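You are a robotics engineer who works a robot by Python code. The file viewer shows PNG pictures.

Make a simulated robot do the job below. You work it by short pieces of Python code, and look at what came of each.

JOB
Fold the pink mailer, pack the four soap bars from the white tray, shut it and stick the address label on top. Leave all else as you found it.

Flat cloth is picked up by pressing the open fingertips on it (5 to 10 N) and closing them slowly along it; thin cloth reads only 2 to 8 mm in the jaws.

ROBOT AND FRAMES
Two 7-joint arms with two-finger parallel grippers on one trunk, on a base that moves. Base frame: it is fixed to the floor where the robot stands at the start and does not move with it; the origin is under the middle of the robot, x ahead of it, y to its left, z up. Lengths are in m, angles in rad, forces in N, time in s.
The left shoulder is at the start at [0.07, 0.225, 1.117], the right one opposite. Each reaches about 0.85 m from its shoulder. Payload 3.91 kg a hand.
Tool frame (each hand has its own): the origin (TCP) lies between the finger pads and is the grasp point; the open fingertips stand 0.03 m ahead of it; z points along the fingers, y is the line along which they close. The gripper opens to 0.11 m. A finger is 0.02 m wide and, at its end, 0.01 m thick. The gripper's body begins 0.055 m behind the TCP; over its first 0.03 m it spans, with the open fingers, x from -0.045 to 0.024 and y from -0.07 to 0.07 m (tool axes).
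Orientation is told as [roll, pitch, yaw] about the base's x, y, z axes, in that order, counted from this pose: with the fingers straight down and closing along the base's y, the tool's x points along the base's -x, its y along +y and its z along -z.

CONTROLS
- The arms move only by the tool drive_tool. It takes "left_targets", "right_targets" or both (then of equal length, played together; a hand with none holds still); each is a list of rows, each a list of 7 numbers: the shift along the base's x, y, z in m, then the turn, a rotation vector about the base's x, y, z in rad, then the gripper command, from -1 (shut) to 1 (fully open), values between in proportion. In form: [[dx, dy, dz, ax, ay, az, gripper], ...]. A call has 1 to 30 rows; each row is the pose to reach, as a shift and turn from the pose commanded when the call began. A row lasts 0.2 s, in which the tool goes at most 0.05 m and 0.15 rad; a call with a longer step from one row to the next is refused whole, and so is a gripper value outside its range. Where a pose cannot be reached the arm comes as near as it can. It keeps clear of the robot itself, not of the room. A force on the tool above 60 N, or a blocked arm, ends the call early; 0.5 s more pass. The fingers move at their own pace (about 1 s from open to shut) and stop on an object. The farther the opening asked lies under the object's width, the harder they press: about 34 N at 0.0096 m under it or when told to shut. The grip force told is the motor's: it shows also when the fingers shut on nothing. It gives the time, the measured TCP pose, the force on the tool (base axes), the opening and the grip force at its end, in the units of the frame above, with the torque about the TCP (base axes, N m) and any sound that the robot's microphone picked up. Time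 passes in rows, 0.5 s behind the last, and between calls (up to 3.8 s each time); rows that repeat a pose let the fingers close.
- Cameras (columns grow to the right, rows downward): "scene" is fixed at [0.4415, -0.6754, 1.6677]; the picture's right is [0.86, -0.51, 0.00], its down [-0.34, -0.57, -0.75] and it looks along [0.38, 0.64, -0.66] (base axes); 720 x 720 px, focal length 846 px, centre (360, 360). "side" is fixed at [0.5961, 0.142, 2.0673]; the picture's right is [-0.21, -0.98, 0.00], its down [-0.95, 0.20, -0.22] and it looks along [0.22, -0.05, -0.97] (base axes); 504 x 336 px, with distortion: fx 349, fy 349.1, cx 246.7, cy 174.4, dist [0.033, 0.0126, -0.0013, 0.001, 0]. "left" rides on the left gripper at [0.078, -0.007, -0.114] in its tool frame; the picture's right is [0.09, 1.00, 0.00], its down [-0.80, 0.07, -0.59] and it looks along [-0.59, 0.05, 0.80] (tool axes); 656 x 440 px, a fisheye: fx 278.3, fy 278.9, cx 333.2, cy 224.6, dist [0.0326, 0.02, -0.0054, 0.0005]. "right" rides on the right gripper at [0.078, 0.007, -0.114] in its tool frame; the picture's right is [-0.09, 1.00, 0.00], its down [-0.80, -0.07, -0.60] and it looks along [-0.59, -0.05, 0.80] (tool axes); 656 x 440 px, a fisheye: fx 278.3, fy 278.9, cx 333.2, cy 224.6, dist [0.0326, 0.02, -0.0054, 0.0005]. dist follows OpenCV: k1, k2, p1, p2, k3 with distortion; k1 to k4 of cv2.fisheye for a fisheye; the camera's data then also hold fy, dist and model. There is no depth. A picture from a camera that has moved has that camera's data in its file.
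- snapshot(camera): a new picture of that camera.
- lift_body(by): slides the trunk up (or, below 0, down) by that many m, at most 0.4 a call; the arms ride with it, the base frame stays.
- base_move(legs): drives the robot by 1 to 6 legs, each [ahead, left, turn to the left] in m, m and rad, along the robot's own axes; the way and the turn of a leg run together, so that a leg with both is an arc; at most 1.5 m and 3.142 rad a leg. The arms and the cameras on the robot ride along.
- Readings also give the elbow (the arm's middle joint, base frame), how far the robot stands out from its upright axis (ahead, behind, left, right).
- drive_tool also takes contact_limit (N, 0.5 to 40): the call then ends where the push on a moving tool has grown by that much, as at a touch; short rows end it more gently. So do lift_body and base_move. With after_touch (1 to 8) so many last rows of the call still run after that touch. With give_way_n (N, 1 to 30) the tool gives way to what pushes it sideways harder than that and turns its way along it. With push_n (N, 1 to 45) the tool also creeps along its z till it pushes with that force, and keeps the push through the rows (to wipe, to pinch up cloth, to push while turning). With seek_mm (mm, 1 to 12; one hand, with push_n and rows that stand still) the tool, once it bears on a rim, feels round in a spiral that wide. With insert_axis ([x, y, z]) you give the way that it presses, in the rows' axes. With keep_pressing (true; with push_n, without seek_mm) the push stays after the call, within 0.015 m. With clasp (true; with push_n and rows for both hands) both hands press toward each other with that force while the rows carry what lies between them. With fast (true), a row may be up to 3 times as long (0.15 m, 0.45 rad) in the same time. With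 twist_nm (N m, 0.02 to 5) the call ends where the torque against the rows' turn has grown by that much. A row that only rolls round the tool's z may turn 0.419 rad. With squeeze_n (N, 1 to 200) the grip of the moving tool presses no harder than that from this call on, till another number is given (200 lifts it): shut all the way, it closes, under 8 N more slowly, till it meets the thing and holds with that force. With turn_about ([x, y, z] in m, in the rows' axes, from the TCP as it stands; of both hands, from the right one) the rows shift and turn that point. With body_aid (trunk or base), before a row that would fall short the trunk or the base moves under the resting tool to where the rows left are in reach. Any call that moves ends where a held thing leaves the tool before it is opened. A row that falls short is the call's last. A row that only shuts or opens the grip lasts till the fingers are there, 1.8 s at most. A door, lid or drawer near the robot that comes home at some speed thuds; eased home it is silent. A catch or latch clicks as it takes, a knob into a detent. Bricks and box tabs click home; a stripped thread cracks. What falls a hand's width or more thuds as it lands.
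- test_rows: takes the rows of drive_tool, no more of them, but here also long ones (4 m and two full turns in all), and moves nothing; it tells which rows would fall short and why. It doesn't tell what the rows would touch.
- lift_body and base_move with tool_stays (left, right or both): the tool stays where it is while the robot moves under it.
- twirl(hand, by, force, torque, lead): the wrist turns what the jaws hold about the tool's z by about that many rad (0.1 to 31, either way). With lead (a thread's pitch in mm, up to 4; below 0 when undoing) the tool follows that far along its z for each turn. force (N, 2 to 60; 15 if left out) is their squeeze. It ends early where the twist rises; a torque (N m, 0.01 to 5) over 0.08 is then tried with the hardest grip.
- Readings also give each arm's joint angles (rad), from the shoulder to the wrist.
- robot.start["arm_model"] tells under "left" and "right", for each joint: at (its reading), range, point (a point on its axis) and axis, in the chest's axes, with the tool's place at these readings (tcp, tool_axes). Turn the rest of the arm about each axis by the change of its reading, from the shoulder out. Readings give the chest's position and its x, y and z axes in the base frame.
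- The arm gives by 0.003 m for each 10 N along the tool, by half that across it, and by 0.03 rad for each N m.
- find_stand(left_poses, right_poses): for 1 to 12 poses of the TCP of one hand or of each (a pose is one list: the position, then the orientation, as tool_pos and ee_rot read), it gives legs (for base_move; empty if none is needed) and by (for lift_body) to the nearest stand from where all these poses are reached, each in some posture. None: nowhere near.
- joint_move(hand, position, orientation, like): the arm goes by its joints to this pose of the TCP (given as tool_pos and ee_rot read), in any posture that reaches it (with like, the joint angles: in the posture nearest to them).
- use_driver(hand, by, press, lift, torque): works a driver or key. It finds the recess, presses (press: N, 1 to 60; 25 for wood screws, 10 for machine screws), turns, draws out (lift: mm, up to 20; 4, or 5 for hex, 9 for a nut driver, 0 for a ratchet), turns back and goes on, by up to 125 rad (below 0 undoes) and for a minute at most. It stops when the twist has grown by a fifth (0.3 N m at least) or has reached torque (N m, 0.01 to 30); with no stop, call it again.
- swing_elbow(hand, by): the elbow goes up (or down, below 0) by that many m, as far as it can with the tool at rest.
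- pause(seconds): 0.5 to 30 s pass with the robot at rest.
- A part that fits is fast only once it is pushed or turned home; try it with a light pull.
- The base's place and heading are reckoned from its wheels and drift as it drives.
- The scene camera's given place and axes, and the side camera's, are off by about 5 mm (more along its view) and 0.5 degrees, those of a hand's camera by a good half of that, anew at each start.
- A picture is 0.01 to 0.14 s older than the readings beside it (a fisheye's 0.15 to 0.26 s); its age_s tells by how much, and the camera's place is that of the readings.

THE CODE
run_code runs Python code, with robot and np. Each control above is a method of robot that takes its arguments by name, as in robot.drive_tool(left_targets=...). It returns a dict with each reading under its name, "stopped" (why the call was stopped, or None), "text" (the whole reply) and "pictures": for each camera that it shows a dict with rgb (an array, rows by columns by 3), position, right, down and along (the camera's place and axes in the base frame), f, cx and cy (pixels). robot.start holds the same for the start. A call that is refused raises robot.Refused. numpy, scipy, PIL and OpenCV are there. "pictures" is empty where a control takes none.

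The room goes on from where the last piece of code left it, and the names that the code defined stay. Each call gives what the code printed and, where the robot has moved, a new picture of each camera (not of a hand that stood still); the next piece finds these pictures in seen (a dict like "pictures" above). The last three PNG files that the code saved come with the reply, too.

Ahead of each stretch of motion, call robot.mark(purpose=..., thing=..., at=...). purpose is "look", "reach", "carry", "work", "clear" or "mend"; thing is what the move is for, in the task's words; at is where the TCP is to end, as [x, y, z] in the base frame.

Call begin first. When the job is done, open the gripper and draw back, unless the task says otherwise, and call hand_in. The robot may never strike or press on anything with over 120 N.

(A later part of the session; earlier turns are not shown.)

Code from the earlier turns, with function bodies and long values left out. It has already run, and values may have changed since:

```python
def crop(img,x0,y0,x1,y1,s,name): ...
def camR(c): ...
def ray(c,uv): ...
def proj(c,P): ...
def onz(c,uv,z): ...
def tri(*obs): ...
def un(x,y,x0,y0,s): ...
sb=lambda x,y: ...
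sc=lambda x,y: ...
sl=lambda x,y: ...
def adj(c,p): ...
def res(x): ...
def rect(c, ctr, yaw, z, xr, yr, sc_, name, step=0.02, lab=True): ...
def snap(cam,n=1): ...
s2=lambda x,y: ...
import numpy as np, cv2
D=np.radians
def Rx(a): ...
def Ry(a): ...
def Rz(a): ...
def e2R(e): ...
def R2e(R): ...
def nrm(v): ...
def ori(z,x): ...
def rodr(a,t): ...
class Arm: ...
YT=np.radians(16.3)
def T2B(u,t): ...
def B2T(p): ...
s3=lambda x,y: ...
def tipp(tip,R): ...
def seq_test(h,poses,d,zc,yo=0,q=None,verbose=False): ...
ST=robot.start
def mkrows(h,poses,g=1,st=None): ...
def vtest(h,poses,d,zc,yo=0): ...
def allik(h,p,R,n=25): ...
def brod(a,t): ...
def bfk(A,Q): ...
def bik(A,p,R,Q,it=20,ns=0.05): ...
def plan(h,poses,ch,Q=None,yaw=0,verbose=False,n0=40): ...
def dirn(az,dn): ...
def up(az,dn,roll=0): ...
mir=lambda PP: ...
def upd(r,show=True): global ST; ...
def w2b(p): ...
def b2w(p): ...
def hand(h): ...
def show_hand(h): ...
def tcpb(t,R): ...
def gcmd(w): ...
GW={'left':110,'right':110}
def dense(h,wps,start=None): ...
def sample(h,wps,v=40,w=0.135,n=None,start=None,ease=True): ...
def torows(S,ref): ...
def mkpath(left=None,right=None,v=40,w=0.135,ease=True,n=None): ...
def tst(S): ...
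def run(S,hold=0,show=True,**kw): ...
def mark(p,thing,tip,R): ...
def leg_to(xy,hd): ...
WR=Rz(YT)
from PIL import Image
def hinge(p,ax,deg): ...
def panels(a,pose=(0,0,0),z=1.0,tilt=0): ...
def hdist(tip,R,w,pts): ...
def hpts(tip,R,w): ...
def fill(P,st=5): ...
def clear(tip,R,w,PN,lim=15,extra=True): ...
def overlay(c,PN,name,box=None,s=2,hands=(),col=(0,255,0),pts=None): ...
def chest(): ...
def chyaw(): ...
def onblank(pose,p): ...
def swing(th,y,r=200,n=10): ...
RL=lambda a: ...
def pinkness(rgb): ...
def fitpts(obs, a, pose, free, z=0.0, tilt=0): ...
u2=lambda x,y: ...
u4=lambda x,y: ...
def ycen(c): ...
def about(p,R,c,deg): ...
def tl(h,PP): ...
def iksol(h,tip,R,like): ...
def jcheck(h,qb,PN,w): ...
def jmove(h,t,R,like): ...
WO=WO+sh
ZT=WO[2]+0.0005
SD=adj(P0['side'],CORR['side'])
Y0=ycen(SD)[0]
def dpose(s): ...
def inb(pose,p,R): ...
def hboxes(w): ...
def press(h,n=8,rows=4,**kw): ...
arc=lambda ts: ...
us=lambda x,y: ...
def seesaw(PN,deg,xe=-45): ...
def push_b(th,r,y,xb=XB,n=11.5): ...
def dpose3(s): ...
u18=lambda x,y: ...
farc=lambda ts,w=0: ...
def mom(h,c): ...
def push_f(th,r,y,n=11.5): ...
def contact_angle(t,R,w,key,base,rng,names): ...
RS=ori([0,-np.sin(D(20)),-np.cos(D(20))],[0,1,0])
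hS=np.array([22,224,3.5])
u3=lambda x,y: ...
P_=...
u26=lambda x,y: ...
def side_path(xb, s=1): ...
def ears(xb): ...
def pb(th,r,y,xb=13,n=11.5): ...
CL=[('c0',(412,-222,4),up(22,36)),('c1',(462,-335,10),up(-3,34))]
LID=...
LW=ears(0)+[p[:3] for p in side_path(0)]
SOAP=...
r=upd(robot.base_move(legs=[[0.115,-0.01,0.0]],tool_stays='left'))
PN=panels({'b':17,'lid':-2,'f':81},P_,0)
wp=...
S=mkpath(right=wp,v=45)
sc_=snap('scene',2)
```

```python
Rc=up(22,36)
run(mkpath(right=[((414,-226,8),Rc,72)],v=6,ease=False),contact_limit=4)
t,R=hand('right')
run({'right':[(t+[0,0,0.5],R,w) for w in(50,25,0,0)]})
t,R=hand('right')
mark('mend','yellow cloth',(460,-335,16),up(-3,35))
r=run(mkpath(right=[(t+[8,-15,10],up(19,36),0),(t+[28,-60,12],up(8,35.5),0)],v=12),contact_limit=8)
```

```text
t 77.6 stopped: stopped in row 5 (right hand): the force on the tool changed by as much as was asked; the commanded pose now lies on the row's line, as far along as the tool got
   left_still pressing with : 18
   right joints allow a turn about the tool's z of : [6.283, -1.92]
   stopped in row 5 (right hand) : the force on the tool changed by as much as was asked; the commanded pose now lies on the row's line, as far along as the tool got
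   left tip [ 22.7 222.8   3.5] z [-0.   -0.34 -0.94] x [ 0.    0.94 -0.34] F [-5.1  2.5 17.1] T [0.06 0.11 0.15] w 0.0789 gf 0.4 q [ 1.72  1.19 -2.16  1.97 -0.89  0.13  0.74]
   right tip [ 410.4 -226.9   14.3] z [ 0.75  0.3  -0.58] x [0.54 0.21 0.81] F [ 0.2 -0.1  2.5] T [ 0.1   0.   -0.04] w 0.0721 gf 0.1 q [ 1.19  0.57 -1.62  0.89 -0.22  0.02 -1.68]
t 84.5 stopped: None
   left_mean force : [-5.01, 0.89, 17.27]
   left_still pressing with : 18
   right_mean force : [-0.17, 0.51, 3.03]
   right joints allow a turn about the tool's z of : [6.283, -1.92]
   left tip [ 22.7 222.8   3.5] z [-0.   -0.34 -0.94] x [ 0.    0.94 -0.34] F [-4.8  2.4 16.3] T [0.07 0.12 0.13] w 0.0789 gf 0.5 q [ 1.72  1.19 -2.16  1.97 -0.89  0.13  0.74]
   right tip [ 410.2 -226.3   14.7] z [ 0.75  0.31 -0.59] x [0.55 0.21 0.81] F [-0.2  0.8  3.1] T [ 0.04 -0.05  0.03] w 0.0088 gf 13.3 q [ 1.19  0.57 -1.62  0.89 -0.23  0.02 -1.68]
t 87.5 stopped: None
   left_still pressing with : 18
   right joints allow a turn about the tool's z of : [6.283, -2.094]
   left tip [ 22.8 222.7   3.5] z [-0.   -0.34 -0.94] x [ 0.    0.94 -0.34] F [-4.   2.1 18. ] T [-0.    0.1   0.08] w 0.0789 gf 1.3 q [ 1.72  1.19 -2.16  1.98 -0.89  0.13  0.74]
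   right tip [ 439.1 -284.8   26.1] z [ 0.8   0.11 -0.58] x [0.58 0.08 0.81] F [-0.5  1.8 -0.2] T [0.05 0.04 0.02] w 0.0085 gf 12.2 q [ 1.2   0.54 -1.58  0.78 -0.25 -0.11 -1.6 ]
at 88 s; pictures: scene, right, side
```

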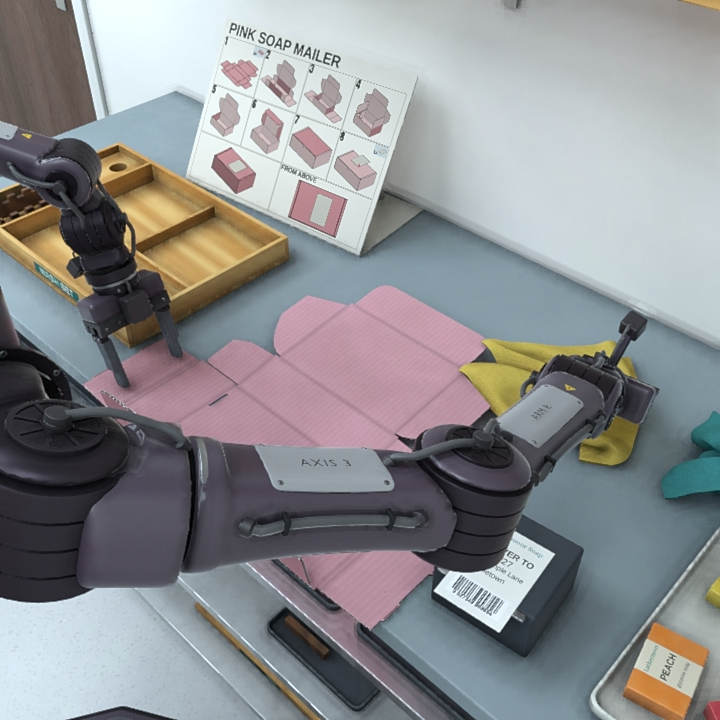

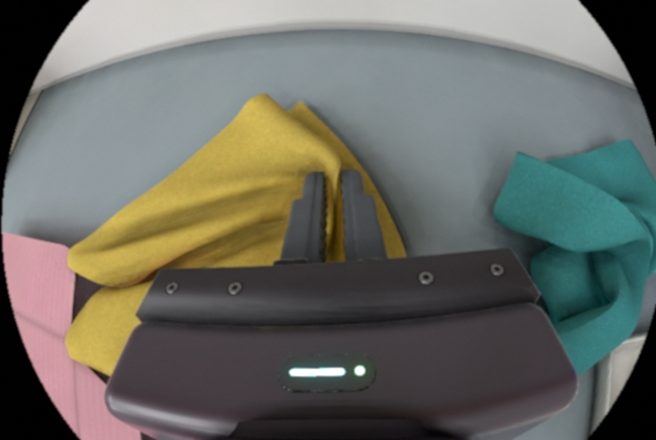

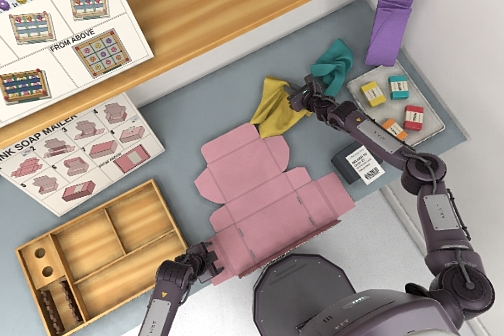

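```python
t,R=hand('right')
r=run(mkpath(right=[(t+[8,-18,30],up(4,34),0),(t+[16,-42,52],up(-1,32),0)],v=12),contact_limit=6)
sc_=snap('scene',2);crop(sc_['rgb'],420,270,700,490,4,'a.png')
```

```text
t 90.7 stopped: stopped in row 7 (right hand): the force on the tool changed by as much as was asked; the commanded pose now lies on the row's line, as far along as the tool got
   left_still pressing with : 18
   right joints allow a turn about the tool's z of : [6.283, -2.269]
   stopped in row 7 (right hand) : the force on the tool changed by as much as was asked; the commanded pose now lies on the row's line, as far along as the tool got
   left tip [ 26.8 220.9   3.2] z [-0.01 -0.34 -0.94] x [ 0.02  0.94 -0.34] F [ 1.1 -0.6 19.6] T [-0.03  0.21 -0.38] w 0.0788 gf 0.0 q [ 1.71  1.18 -2.16  1.96 -0.89  0.14  0.73]
   right tip [ 450.4 -315.6   69.5] z [ 0.84  0.02 -0.54] x [0.54 0.   0.84] F [-2.1  5.5 -0.9] T [0.12 0.06 0.24] w 0.0064 gf 26.5 q [ 1.23  0.6  -1.54  0.86 -0.25 -0.23 -1.54]
at 91 s; pictures: scene, right, left, side, a.png
```

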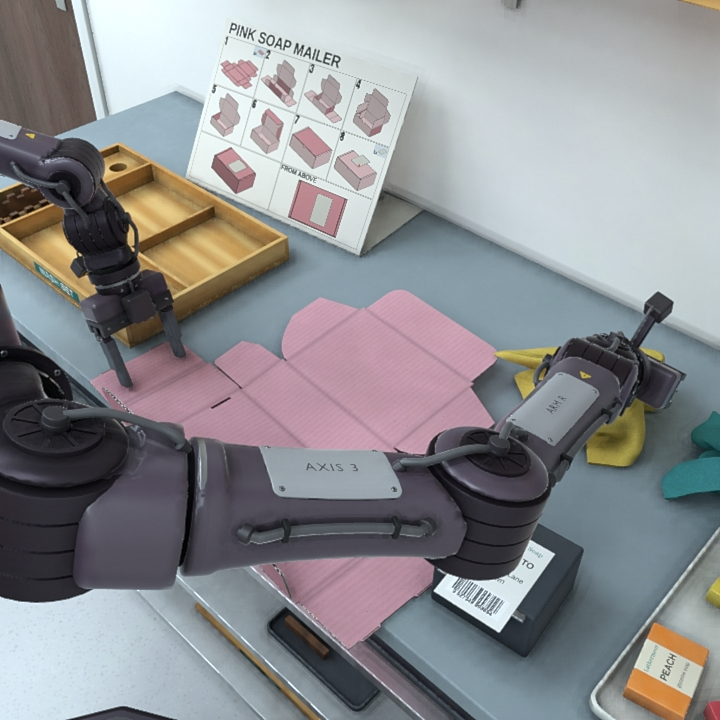

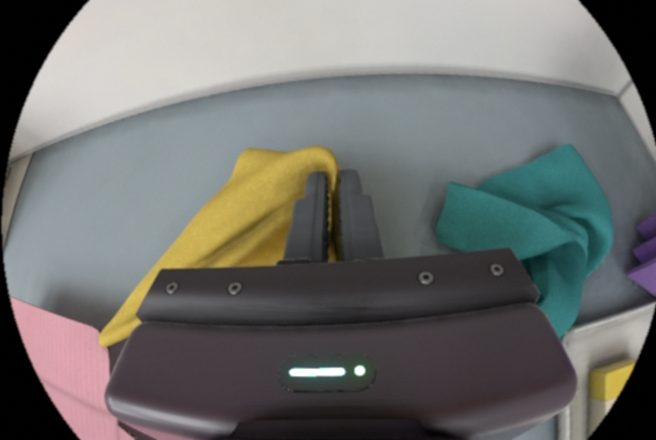

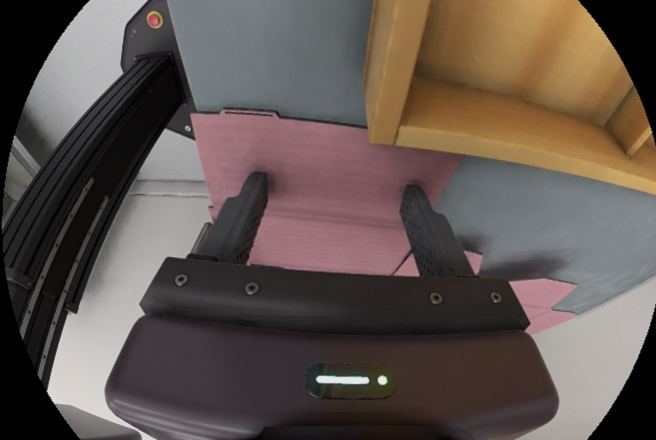

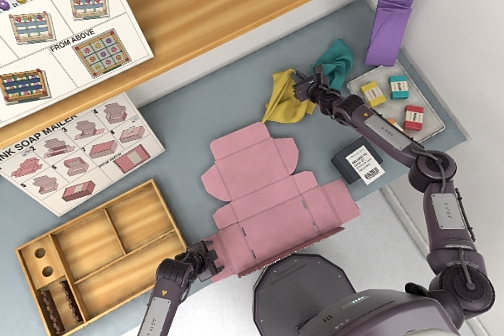

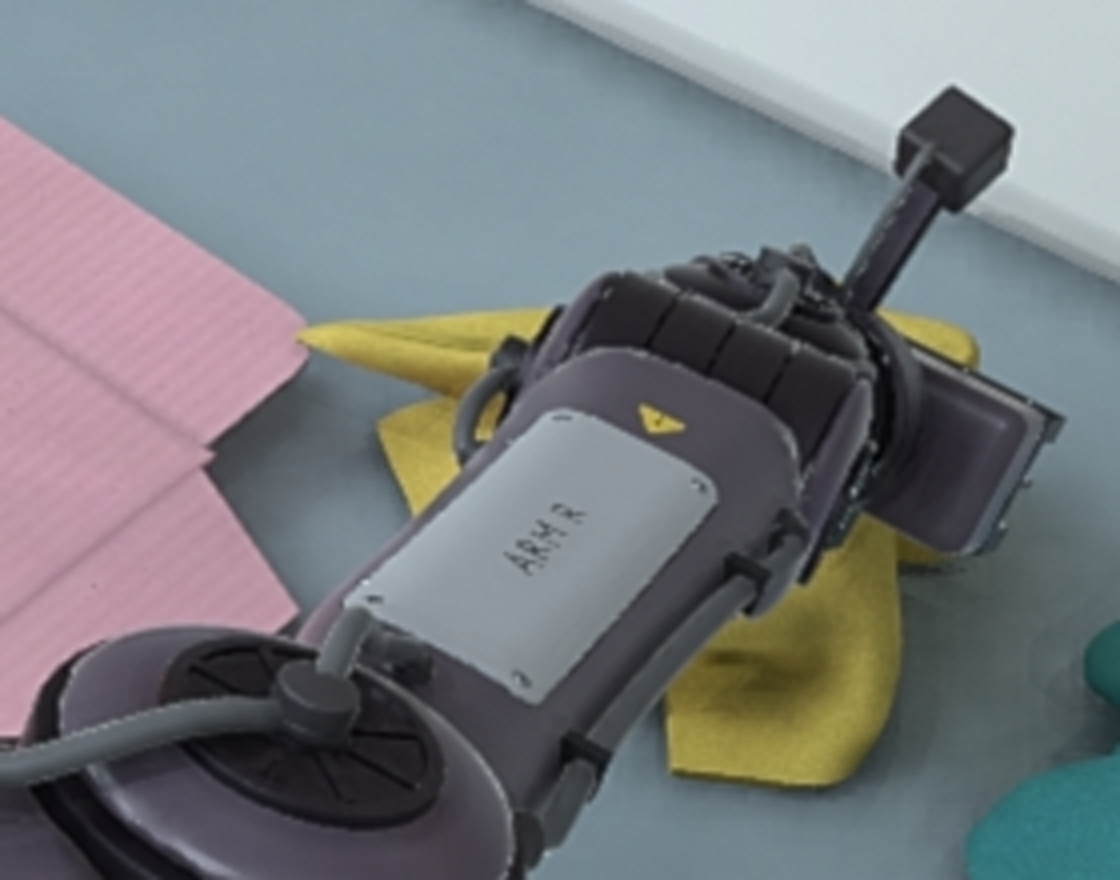

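```python
sc_=snap('scene',8);cr=snap('right',6);sd=snap('side',6)
crop(sc_['rgb'],470,330,550,400,12,'a.png');crop(cr['rgb'],60,280,180,390,8,'b.png');crop(sd['rgb'],245,100,290,145,18,'c.png')
p,e=tri((sc_,(495,355)),(cr,(100,343)),(sd,(262,122)));print(b2w(p),e)
```

```text
[ 348.9337 -132.8944   45.4779] [array([ 0.7, -2.7]), array([3.6, 1.4]), array([-0. ,  0.6])]
at 91 s; pictures: a.png, b.png, c.png
```

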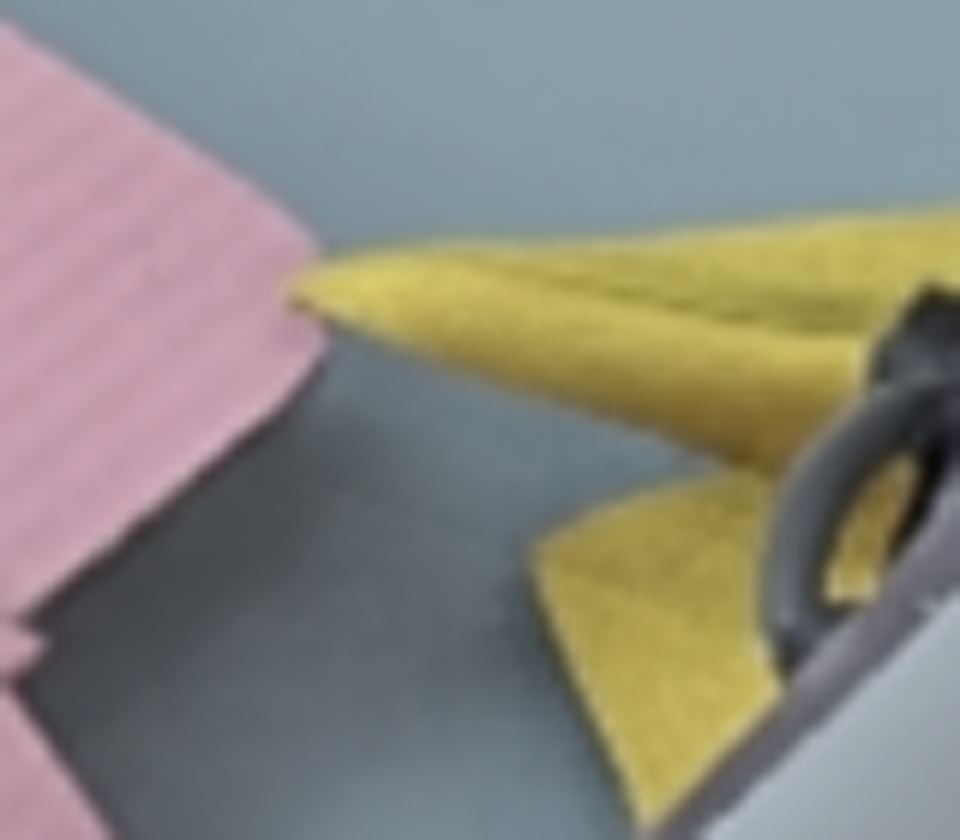

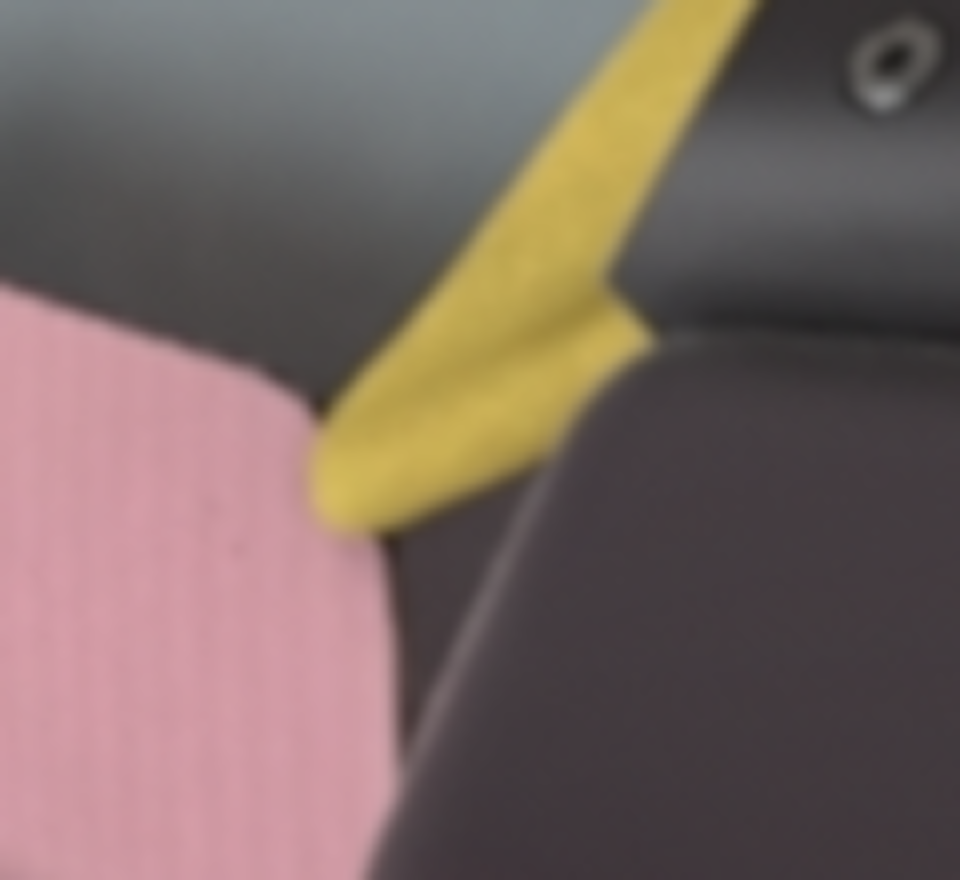

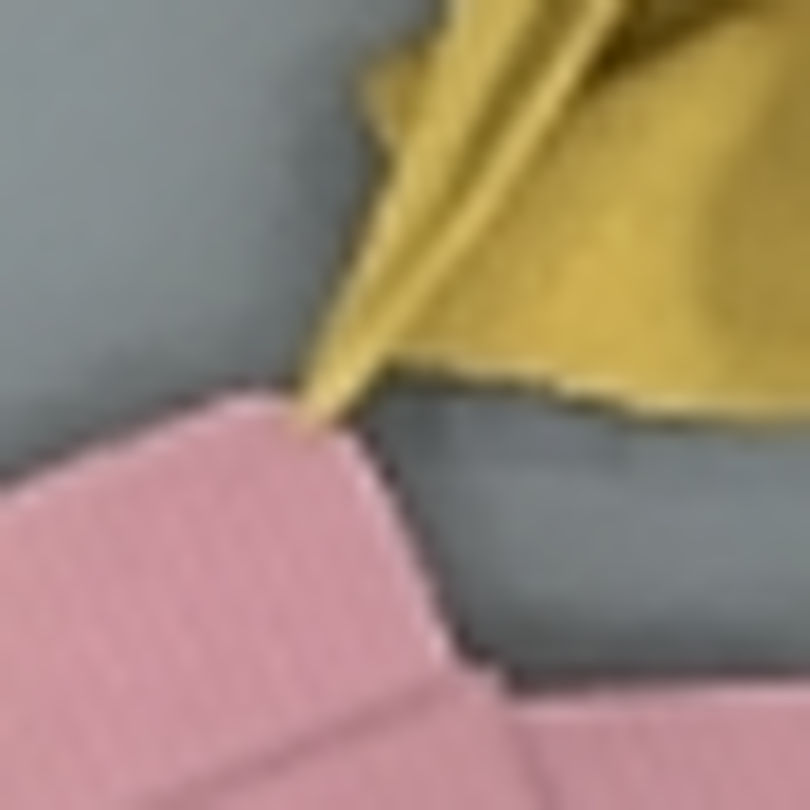

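```python
t,R=hand('right')
wp=[((472,-302,72),up(2,31),0),((490,-300,76),up(2,30),0),((502,-308,78),up(1,29),0)]
S=mkpath(right=wp,v=10);tst(S)
r=run(S,contact_limit=6)
sc_=snap('scene',2);crop(sc_['rgb'],420,270,700,490,4,'a.png')
```

```text
right 7 rows / 1 : every row is in reach
t 93.5 stopped: stopped in row 6 (right hand): the force on the tool changed by as much as was asked; the commanded pose now lies on the row's line, as far along as the tool got
   left_still pressing with : 18
   right joints allow a turn about the tool's z of : [6.283, -2.269]
   stopped in row 6 (right hand) : the force on the tool changed by as much as was asked; the commanded pose now lies on the row's line, as far along as the tool got
   left tip [ 26.7 220.    4. ] z [-0.   -0.35 -0.94] x [ 0.01  0.94 -0.35] F [ 2.2 -3.4 18.5] T [-0.11  0.25 -0.18] w 0.0788 gf 0.0 q [ 1.71  1.18 -2.16  1.96 -0.89  0.14  0.74]
   right tip [ 488.2 -295.2   71. ] z [ 0.86  0.04 -0.51] x [0.51 0.02 0.86] F [-5.7  5.4 -0.7] T [0.12 0.14 0.24] w 0.0065 gf 27.9 q [ 1.25  0.38 -1.54  0.52 -0.22 -0.1  -1.59]
at 94 s; pictures: scene, right, side, a.png
```

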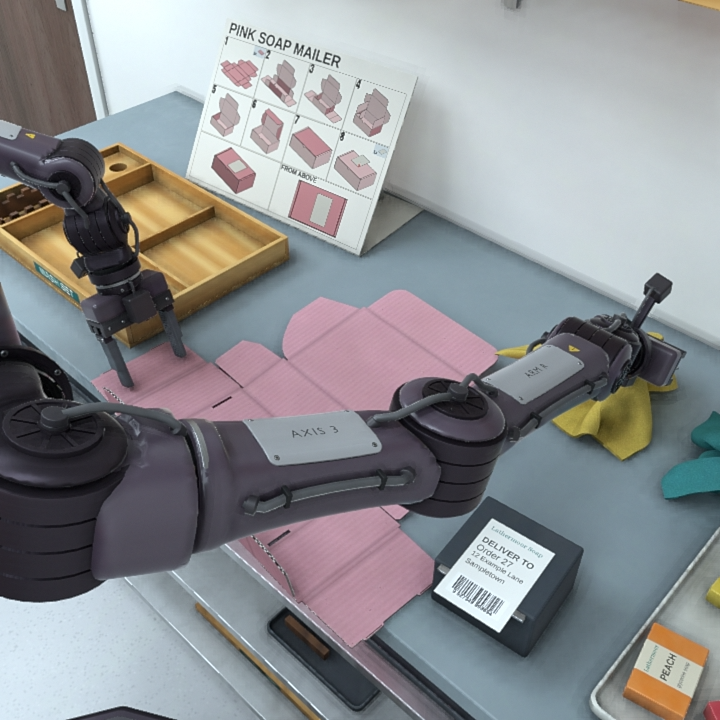

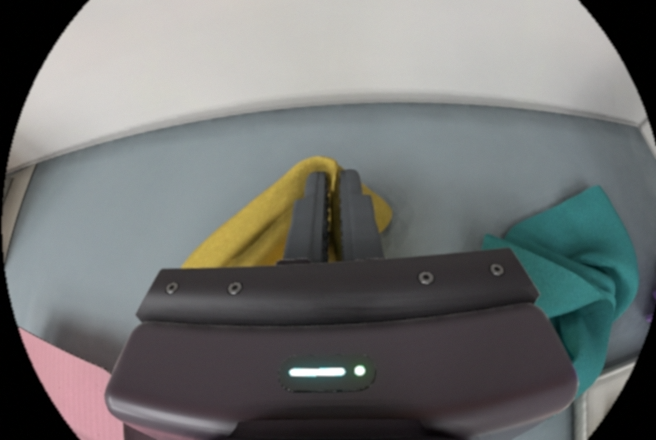

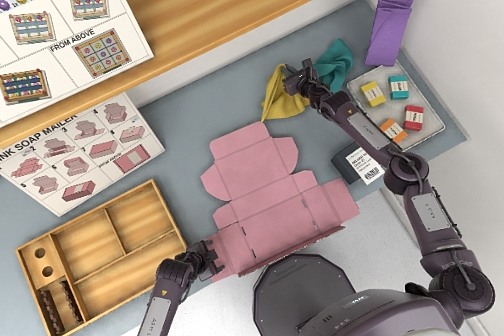

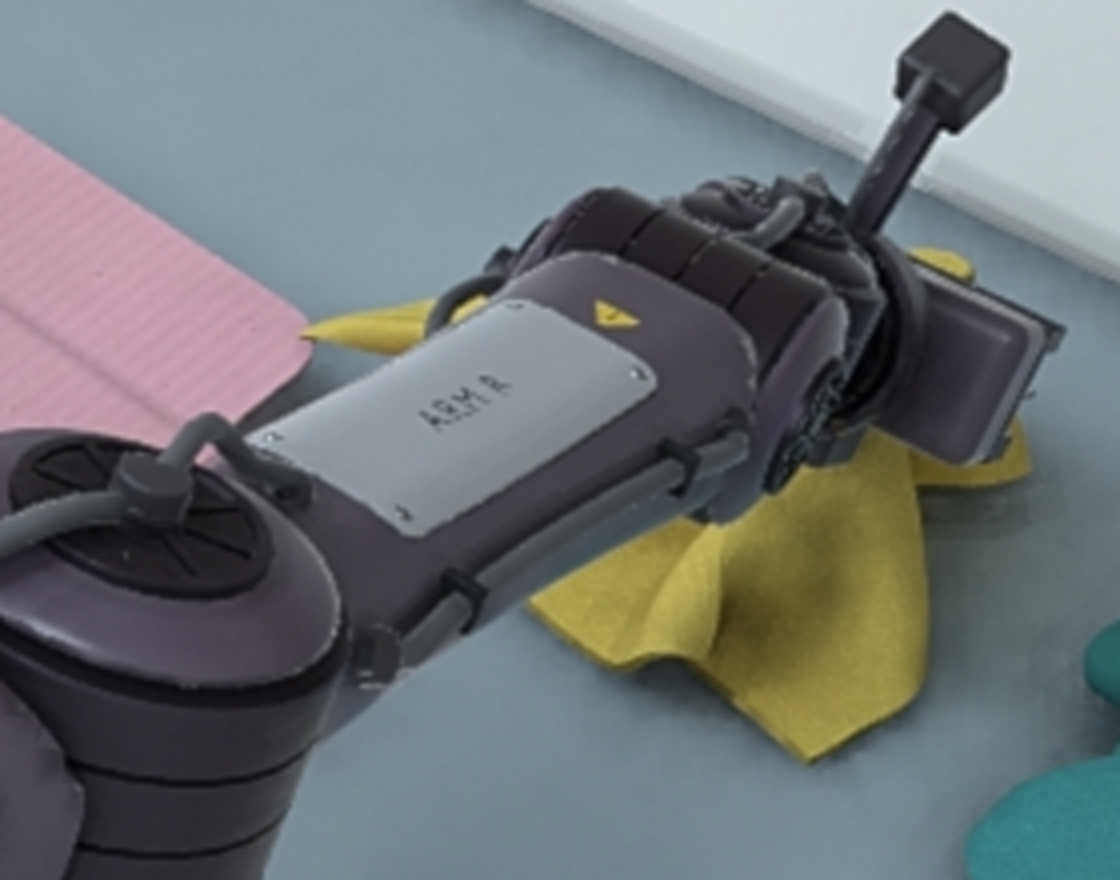

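```python
r=upd(robot.pause(seconds=2),False);F=WR.T@np.array(r['right_mean force']);print(F.round(1),(WR.T@np.array(r['right_ft_force'])).round(1))
if np.linalg.norm(r['right_ft_force'])>3:
    t,R=hand('right')
    r=run(mkpath(right=[(t+[11,-13,3],up(1,29.5),0)],v=3,ease=False),contact_limit=7)
sc_=snap('scene',4);crop(sc_['rgb'],470,330,550,400,10,'a.png');sd=snap('side',4);crop(sd['rgb'],245,100,290,145,16,'c.png')
```

```text
[-5.2  5.7 -0.8] [-6.2  4.8 -0.3]
t 97.3 stopped: stopped in row 6 (right hand): the force on the tool changed by as much as was asked; the commanded pose now lies on the row's line, as far along as the tool got
   left_still pressing with : 18
   right joints allow a turn about the tool's z of : [6.283, -2.269]
   stopped in row 6 (right hand) : the force on the tool changed by as much as was asked; the commanded pose now lies on the row's line, as far along as the tool got
   left tip [ 28.1 219.2   4.1] z [-0.   -0.34 -0.94] x [ 0.01  0.94 -0.34] F [ 1.4 -2.2 21.4] T [-0.1   0.25 -0.06] w 0.0788 gf 0.1 q [ 1.71  1.18 -2.16  1.96 -0.89  0.14  0.74]
   right tip [ 498.  -303.4   71.4] z [ 0.87  0.04 -0.5 ] x [0.5  0.01 0.87] F [-0.3 -0.1 -0.7] T [-0.03  0.05 -0.01] w 0.0058 gf 24.4 q [ 1.25  0.31 -1.54  0.37 -0.2  -0.02 -1.6 ]
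at 98 s; pictures: scene, right, side, a.png, c.png
```

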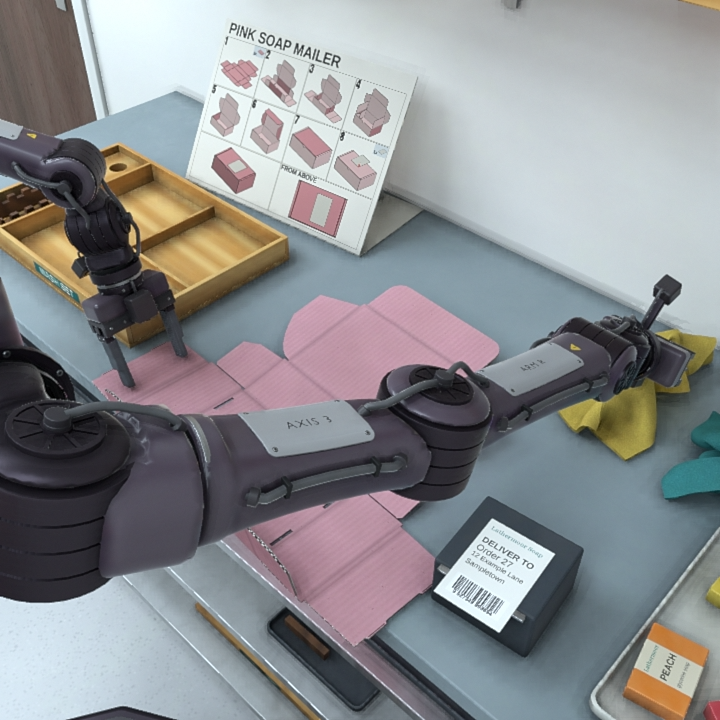

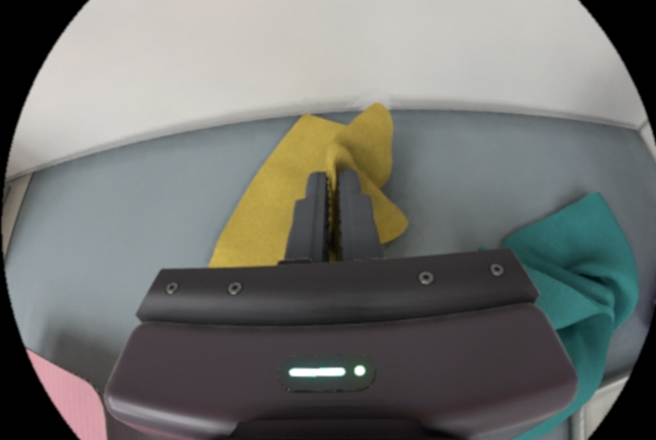

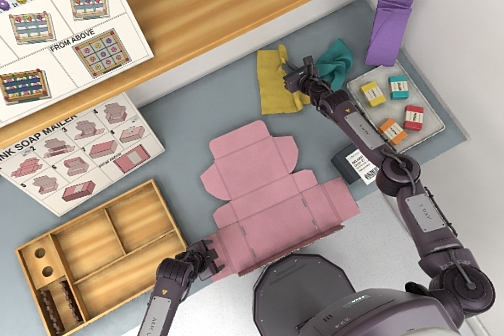

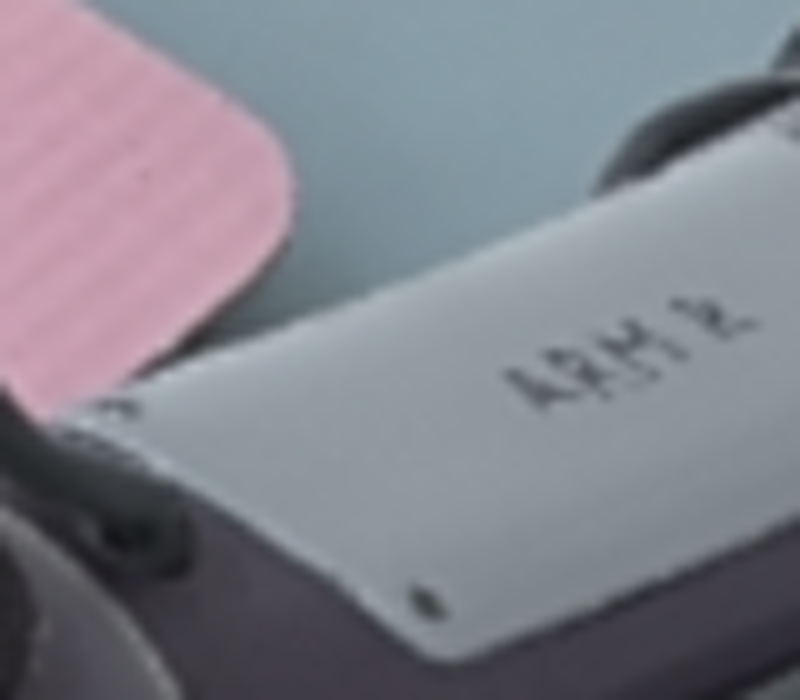

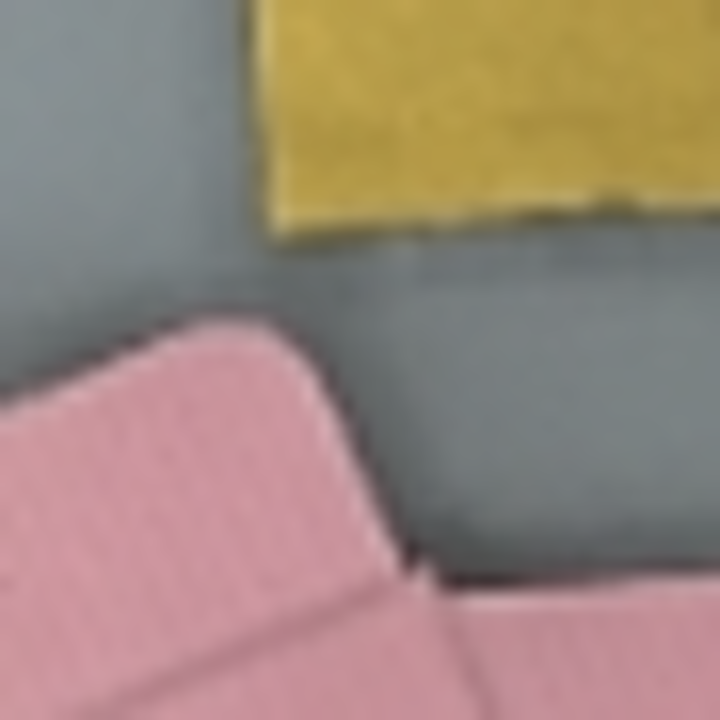

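```python
Image.fromarray(np.hstack([rect(c,WO[:2],YT,ZT+0.012,(0.25,0.65),(-0.48,-0.1),1700,None) for c in(SD,sd)])).save('a.png');print(ycen(sd)[0]-Y0)
crop(sc_['rgb'],530,290,720,480,5,'b.png')
```

```text
[40.6 30.9  0. ]
at 98 s; pictures: a.png, b.png
```

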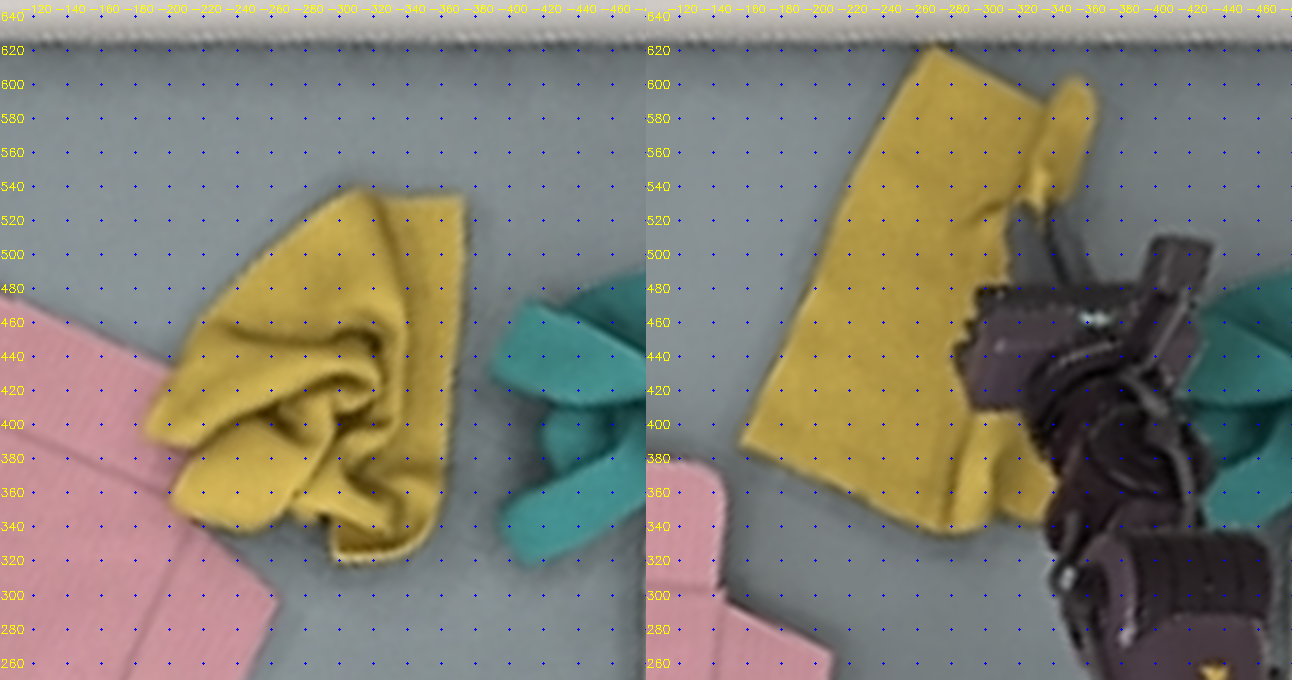

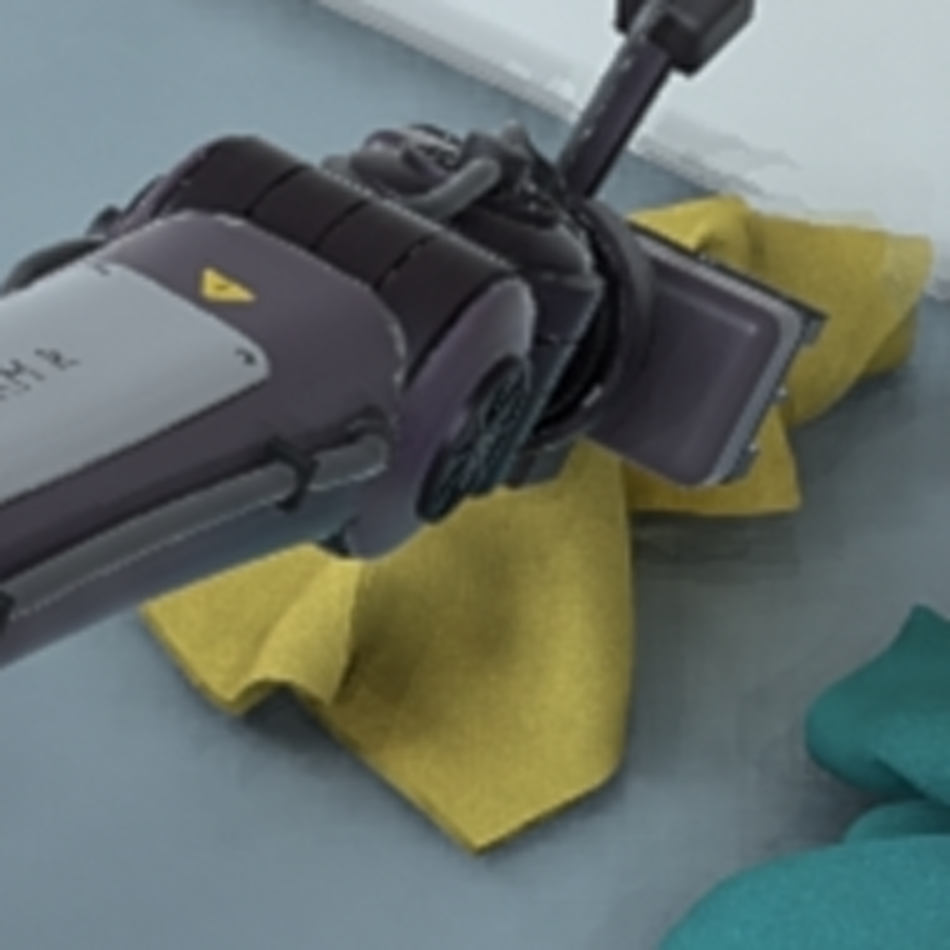

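```python
t,R=hand('right')
mark('mend','yellow cloth',(432,-304,24),up(8,36))
S=mkpath(right=[((462,-304,58),up(5,33),0),((432,-304,24),up(8,36),0)],v=18);run(S,show=False)
t,R=hand('right')
mark('clear','yellow cloth',(345,-300,95),up(25,34))
GW['right']=45
S={'right':[(t,R,30),(t,R,45),(t,R,45)]+sample('right',[((415,-304,60),up(10,36),45),((345,-300,100),up(25,34),25)],v=30)};run(S)
sc_=snap('scene',3);sd=snap('side',3);print(ycen(sd)[0]-Y0)
Image.fromarray(np.hstack([rect(c,WO[:2],YT,ZT+0.012,(0.25,0.65),(-0.48,-0.1),1700,None) for c in(SD,sd)])).save('a.png')
overlay(sd,panels({'b':12,'lid':-2,'f':81},(8,-10,-4),0),'b.png',(180,100,380,300),5.5)
overlay(sc_,panels({'b':12,'lid':-2,'f':81},(8,-10,-4),0),'c.png',(60,240,560,680),2.4);
```

```text
t 103.4 stopped: None
   left_still pressing with : 18
   right joints allow a turn about the tool's z of : [6.283, -1.745]
   left tip [ 28.  219.2   4.2] z [-0.   -0.34 -0.94] x [ 0.01  0.94 -0.34] F [ 2.7 -2.  20.6] T [-0.04  0.28 -0.08] w 0.0788 gf 0.1 q [ 1.71  1.18 -2.16  1.96 -0.88  0.14  0.74]
   right tip [ 343.3 -300.8  101.9] z [ 0.75  0.35 -0.56] x [0.51 0.23 0.83] F [-0.4  0.2 -0.3] T [-0.01 -0.04  0.  ] w 0.0246 gf 0.1 q [ 1.26  1.01 -1.56  1.38 -0.33  0.01 -1.72]
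[18.6 22.5  0. ]
at 103 s; pictures: scene, right, side, a.png, b.png, c.png
```

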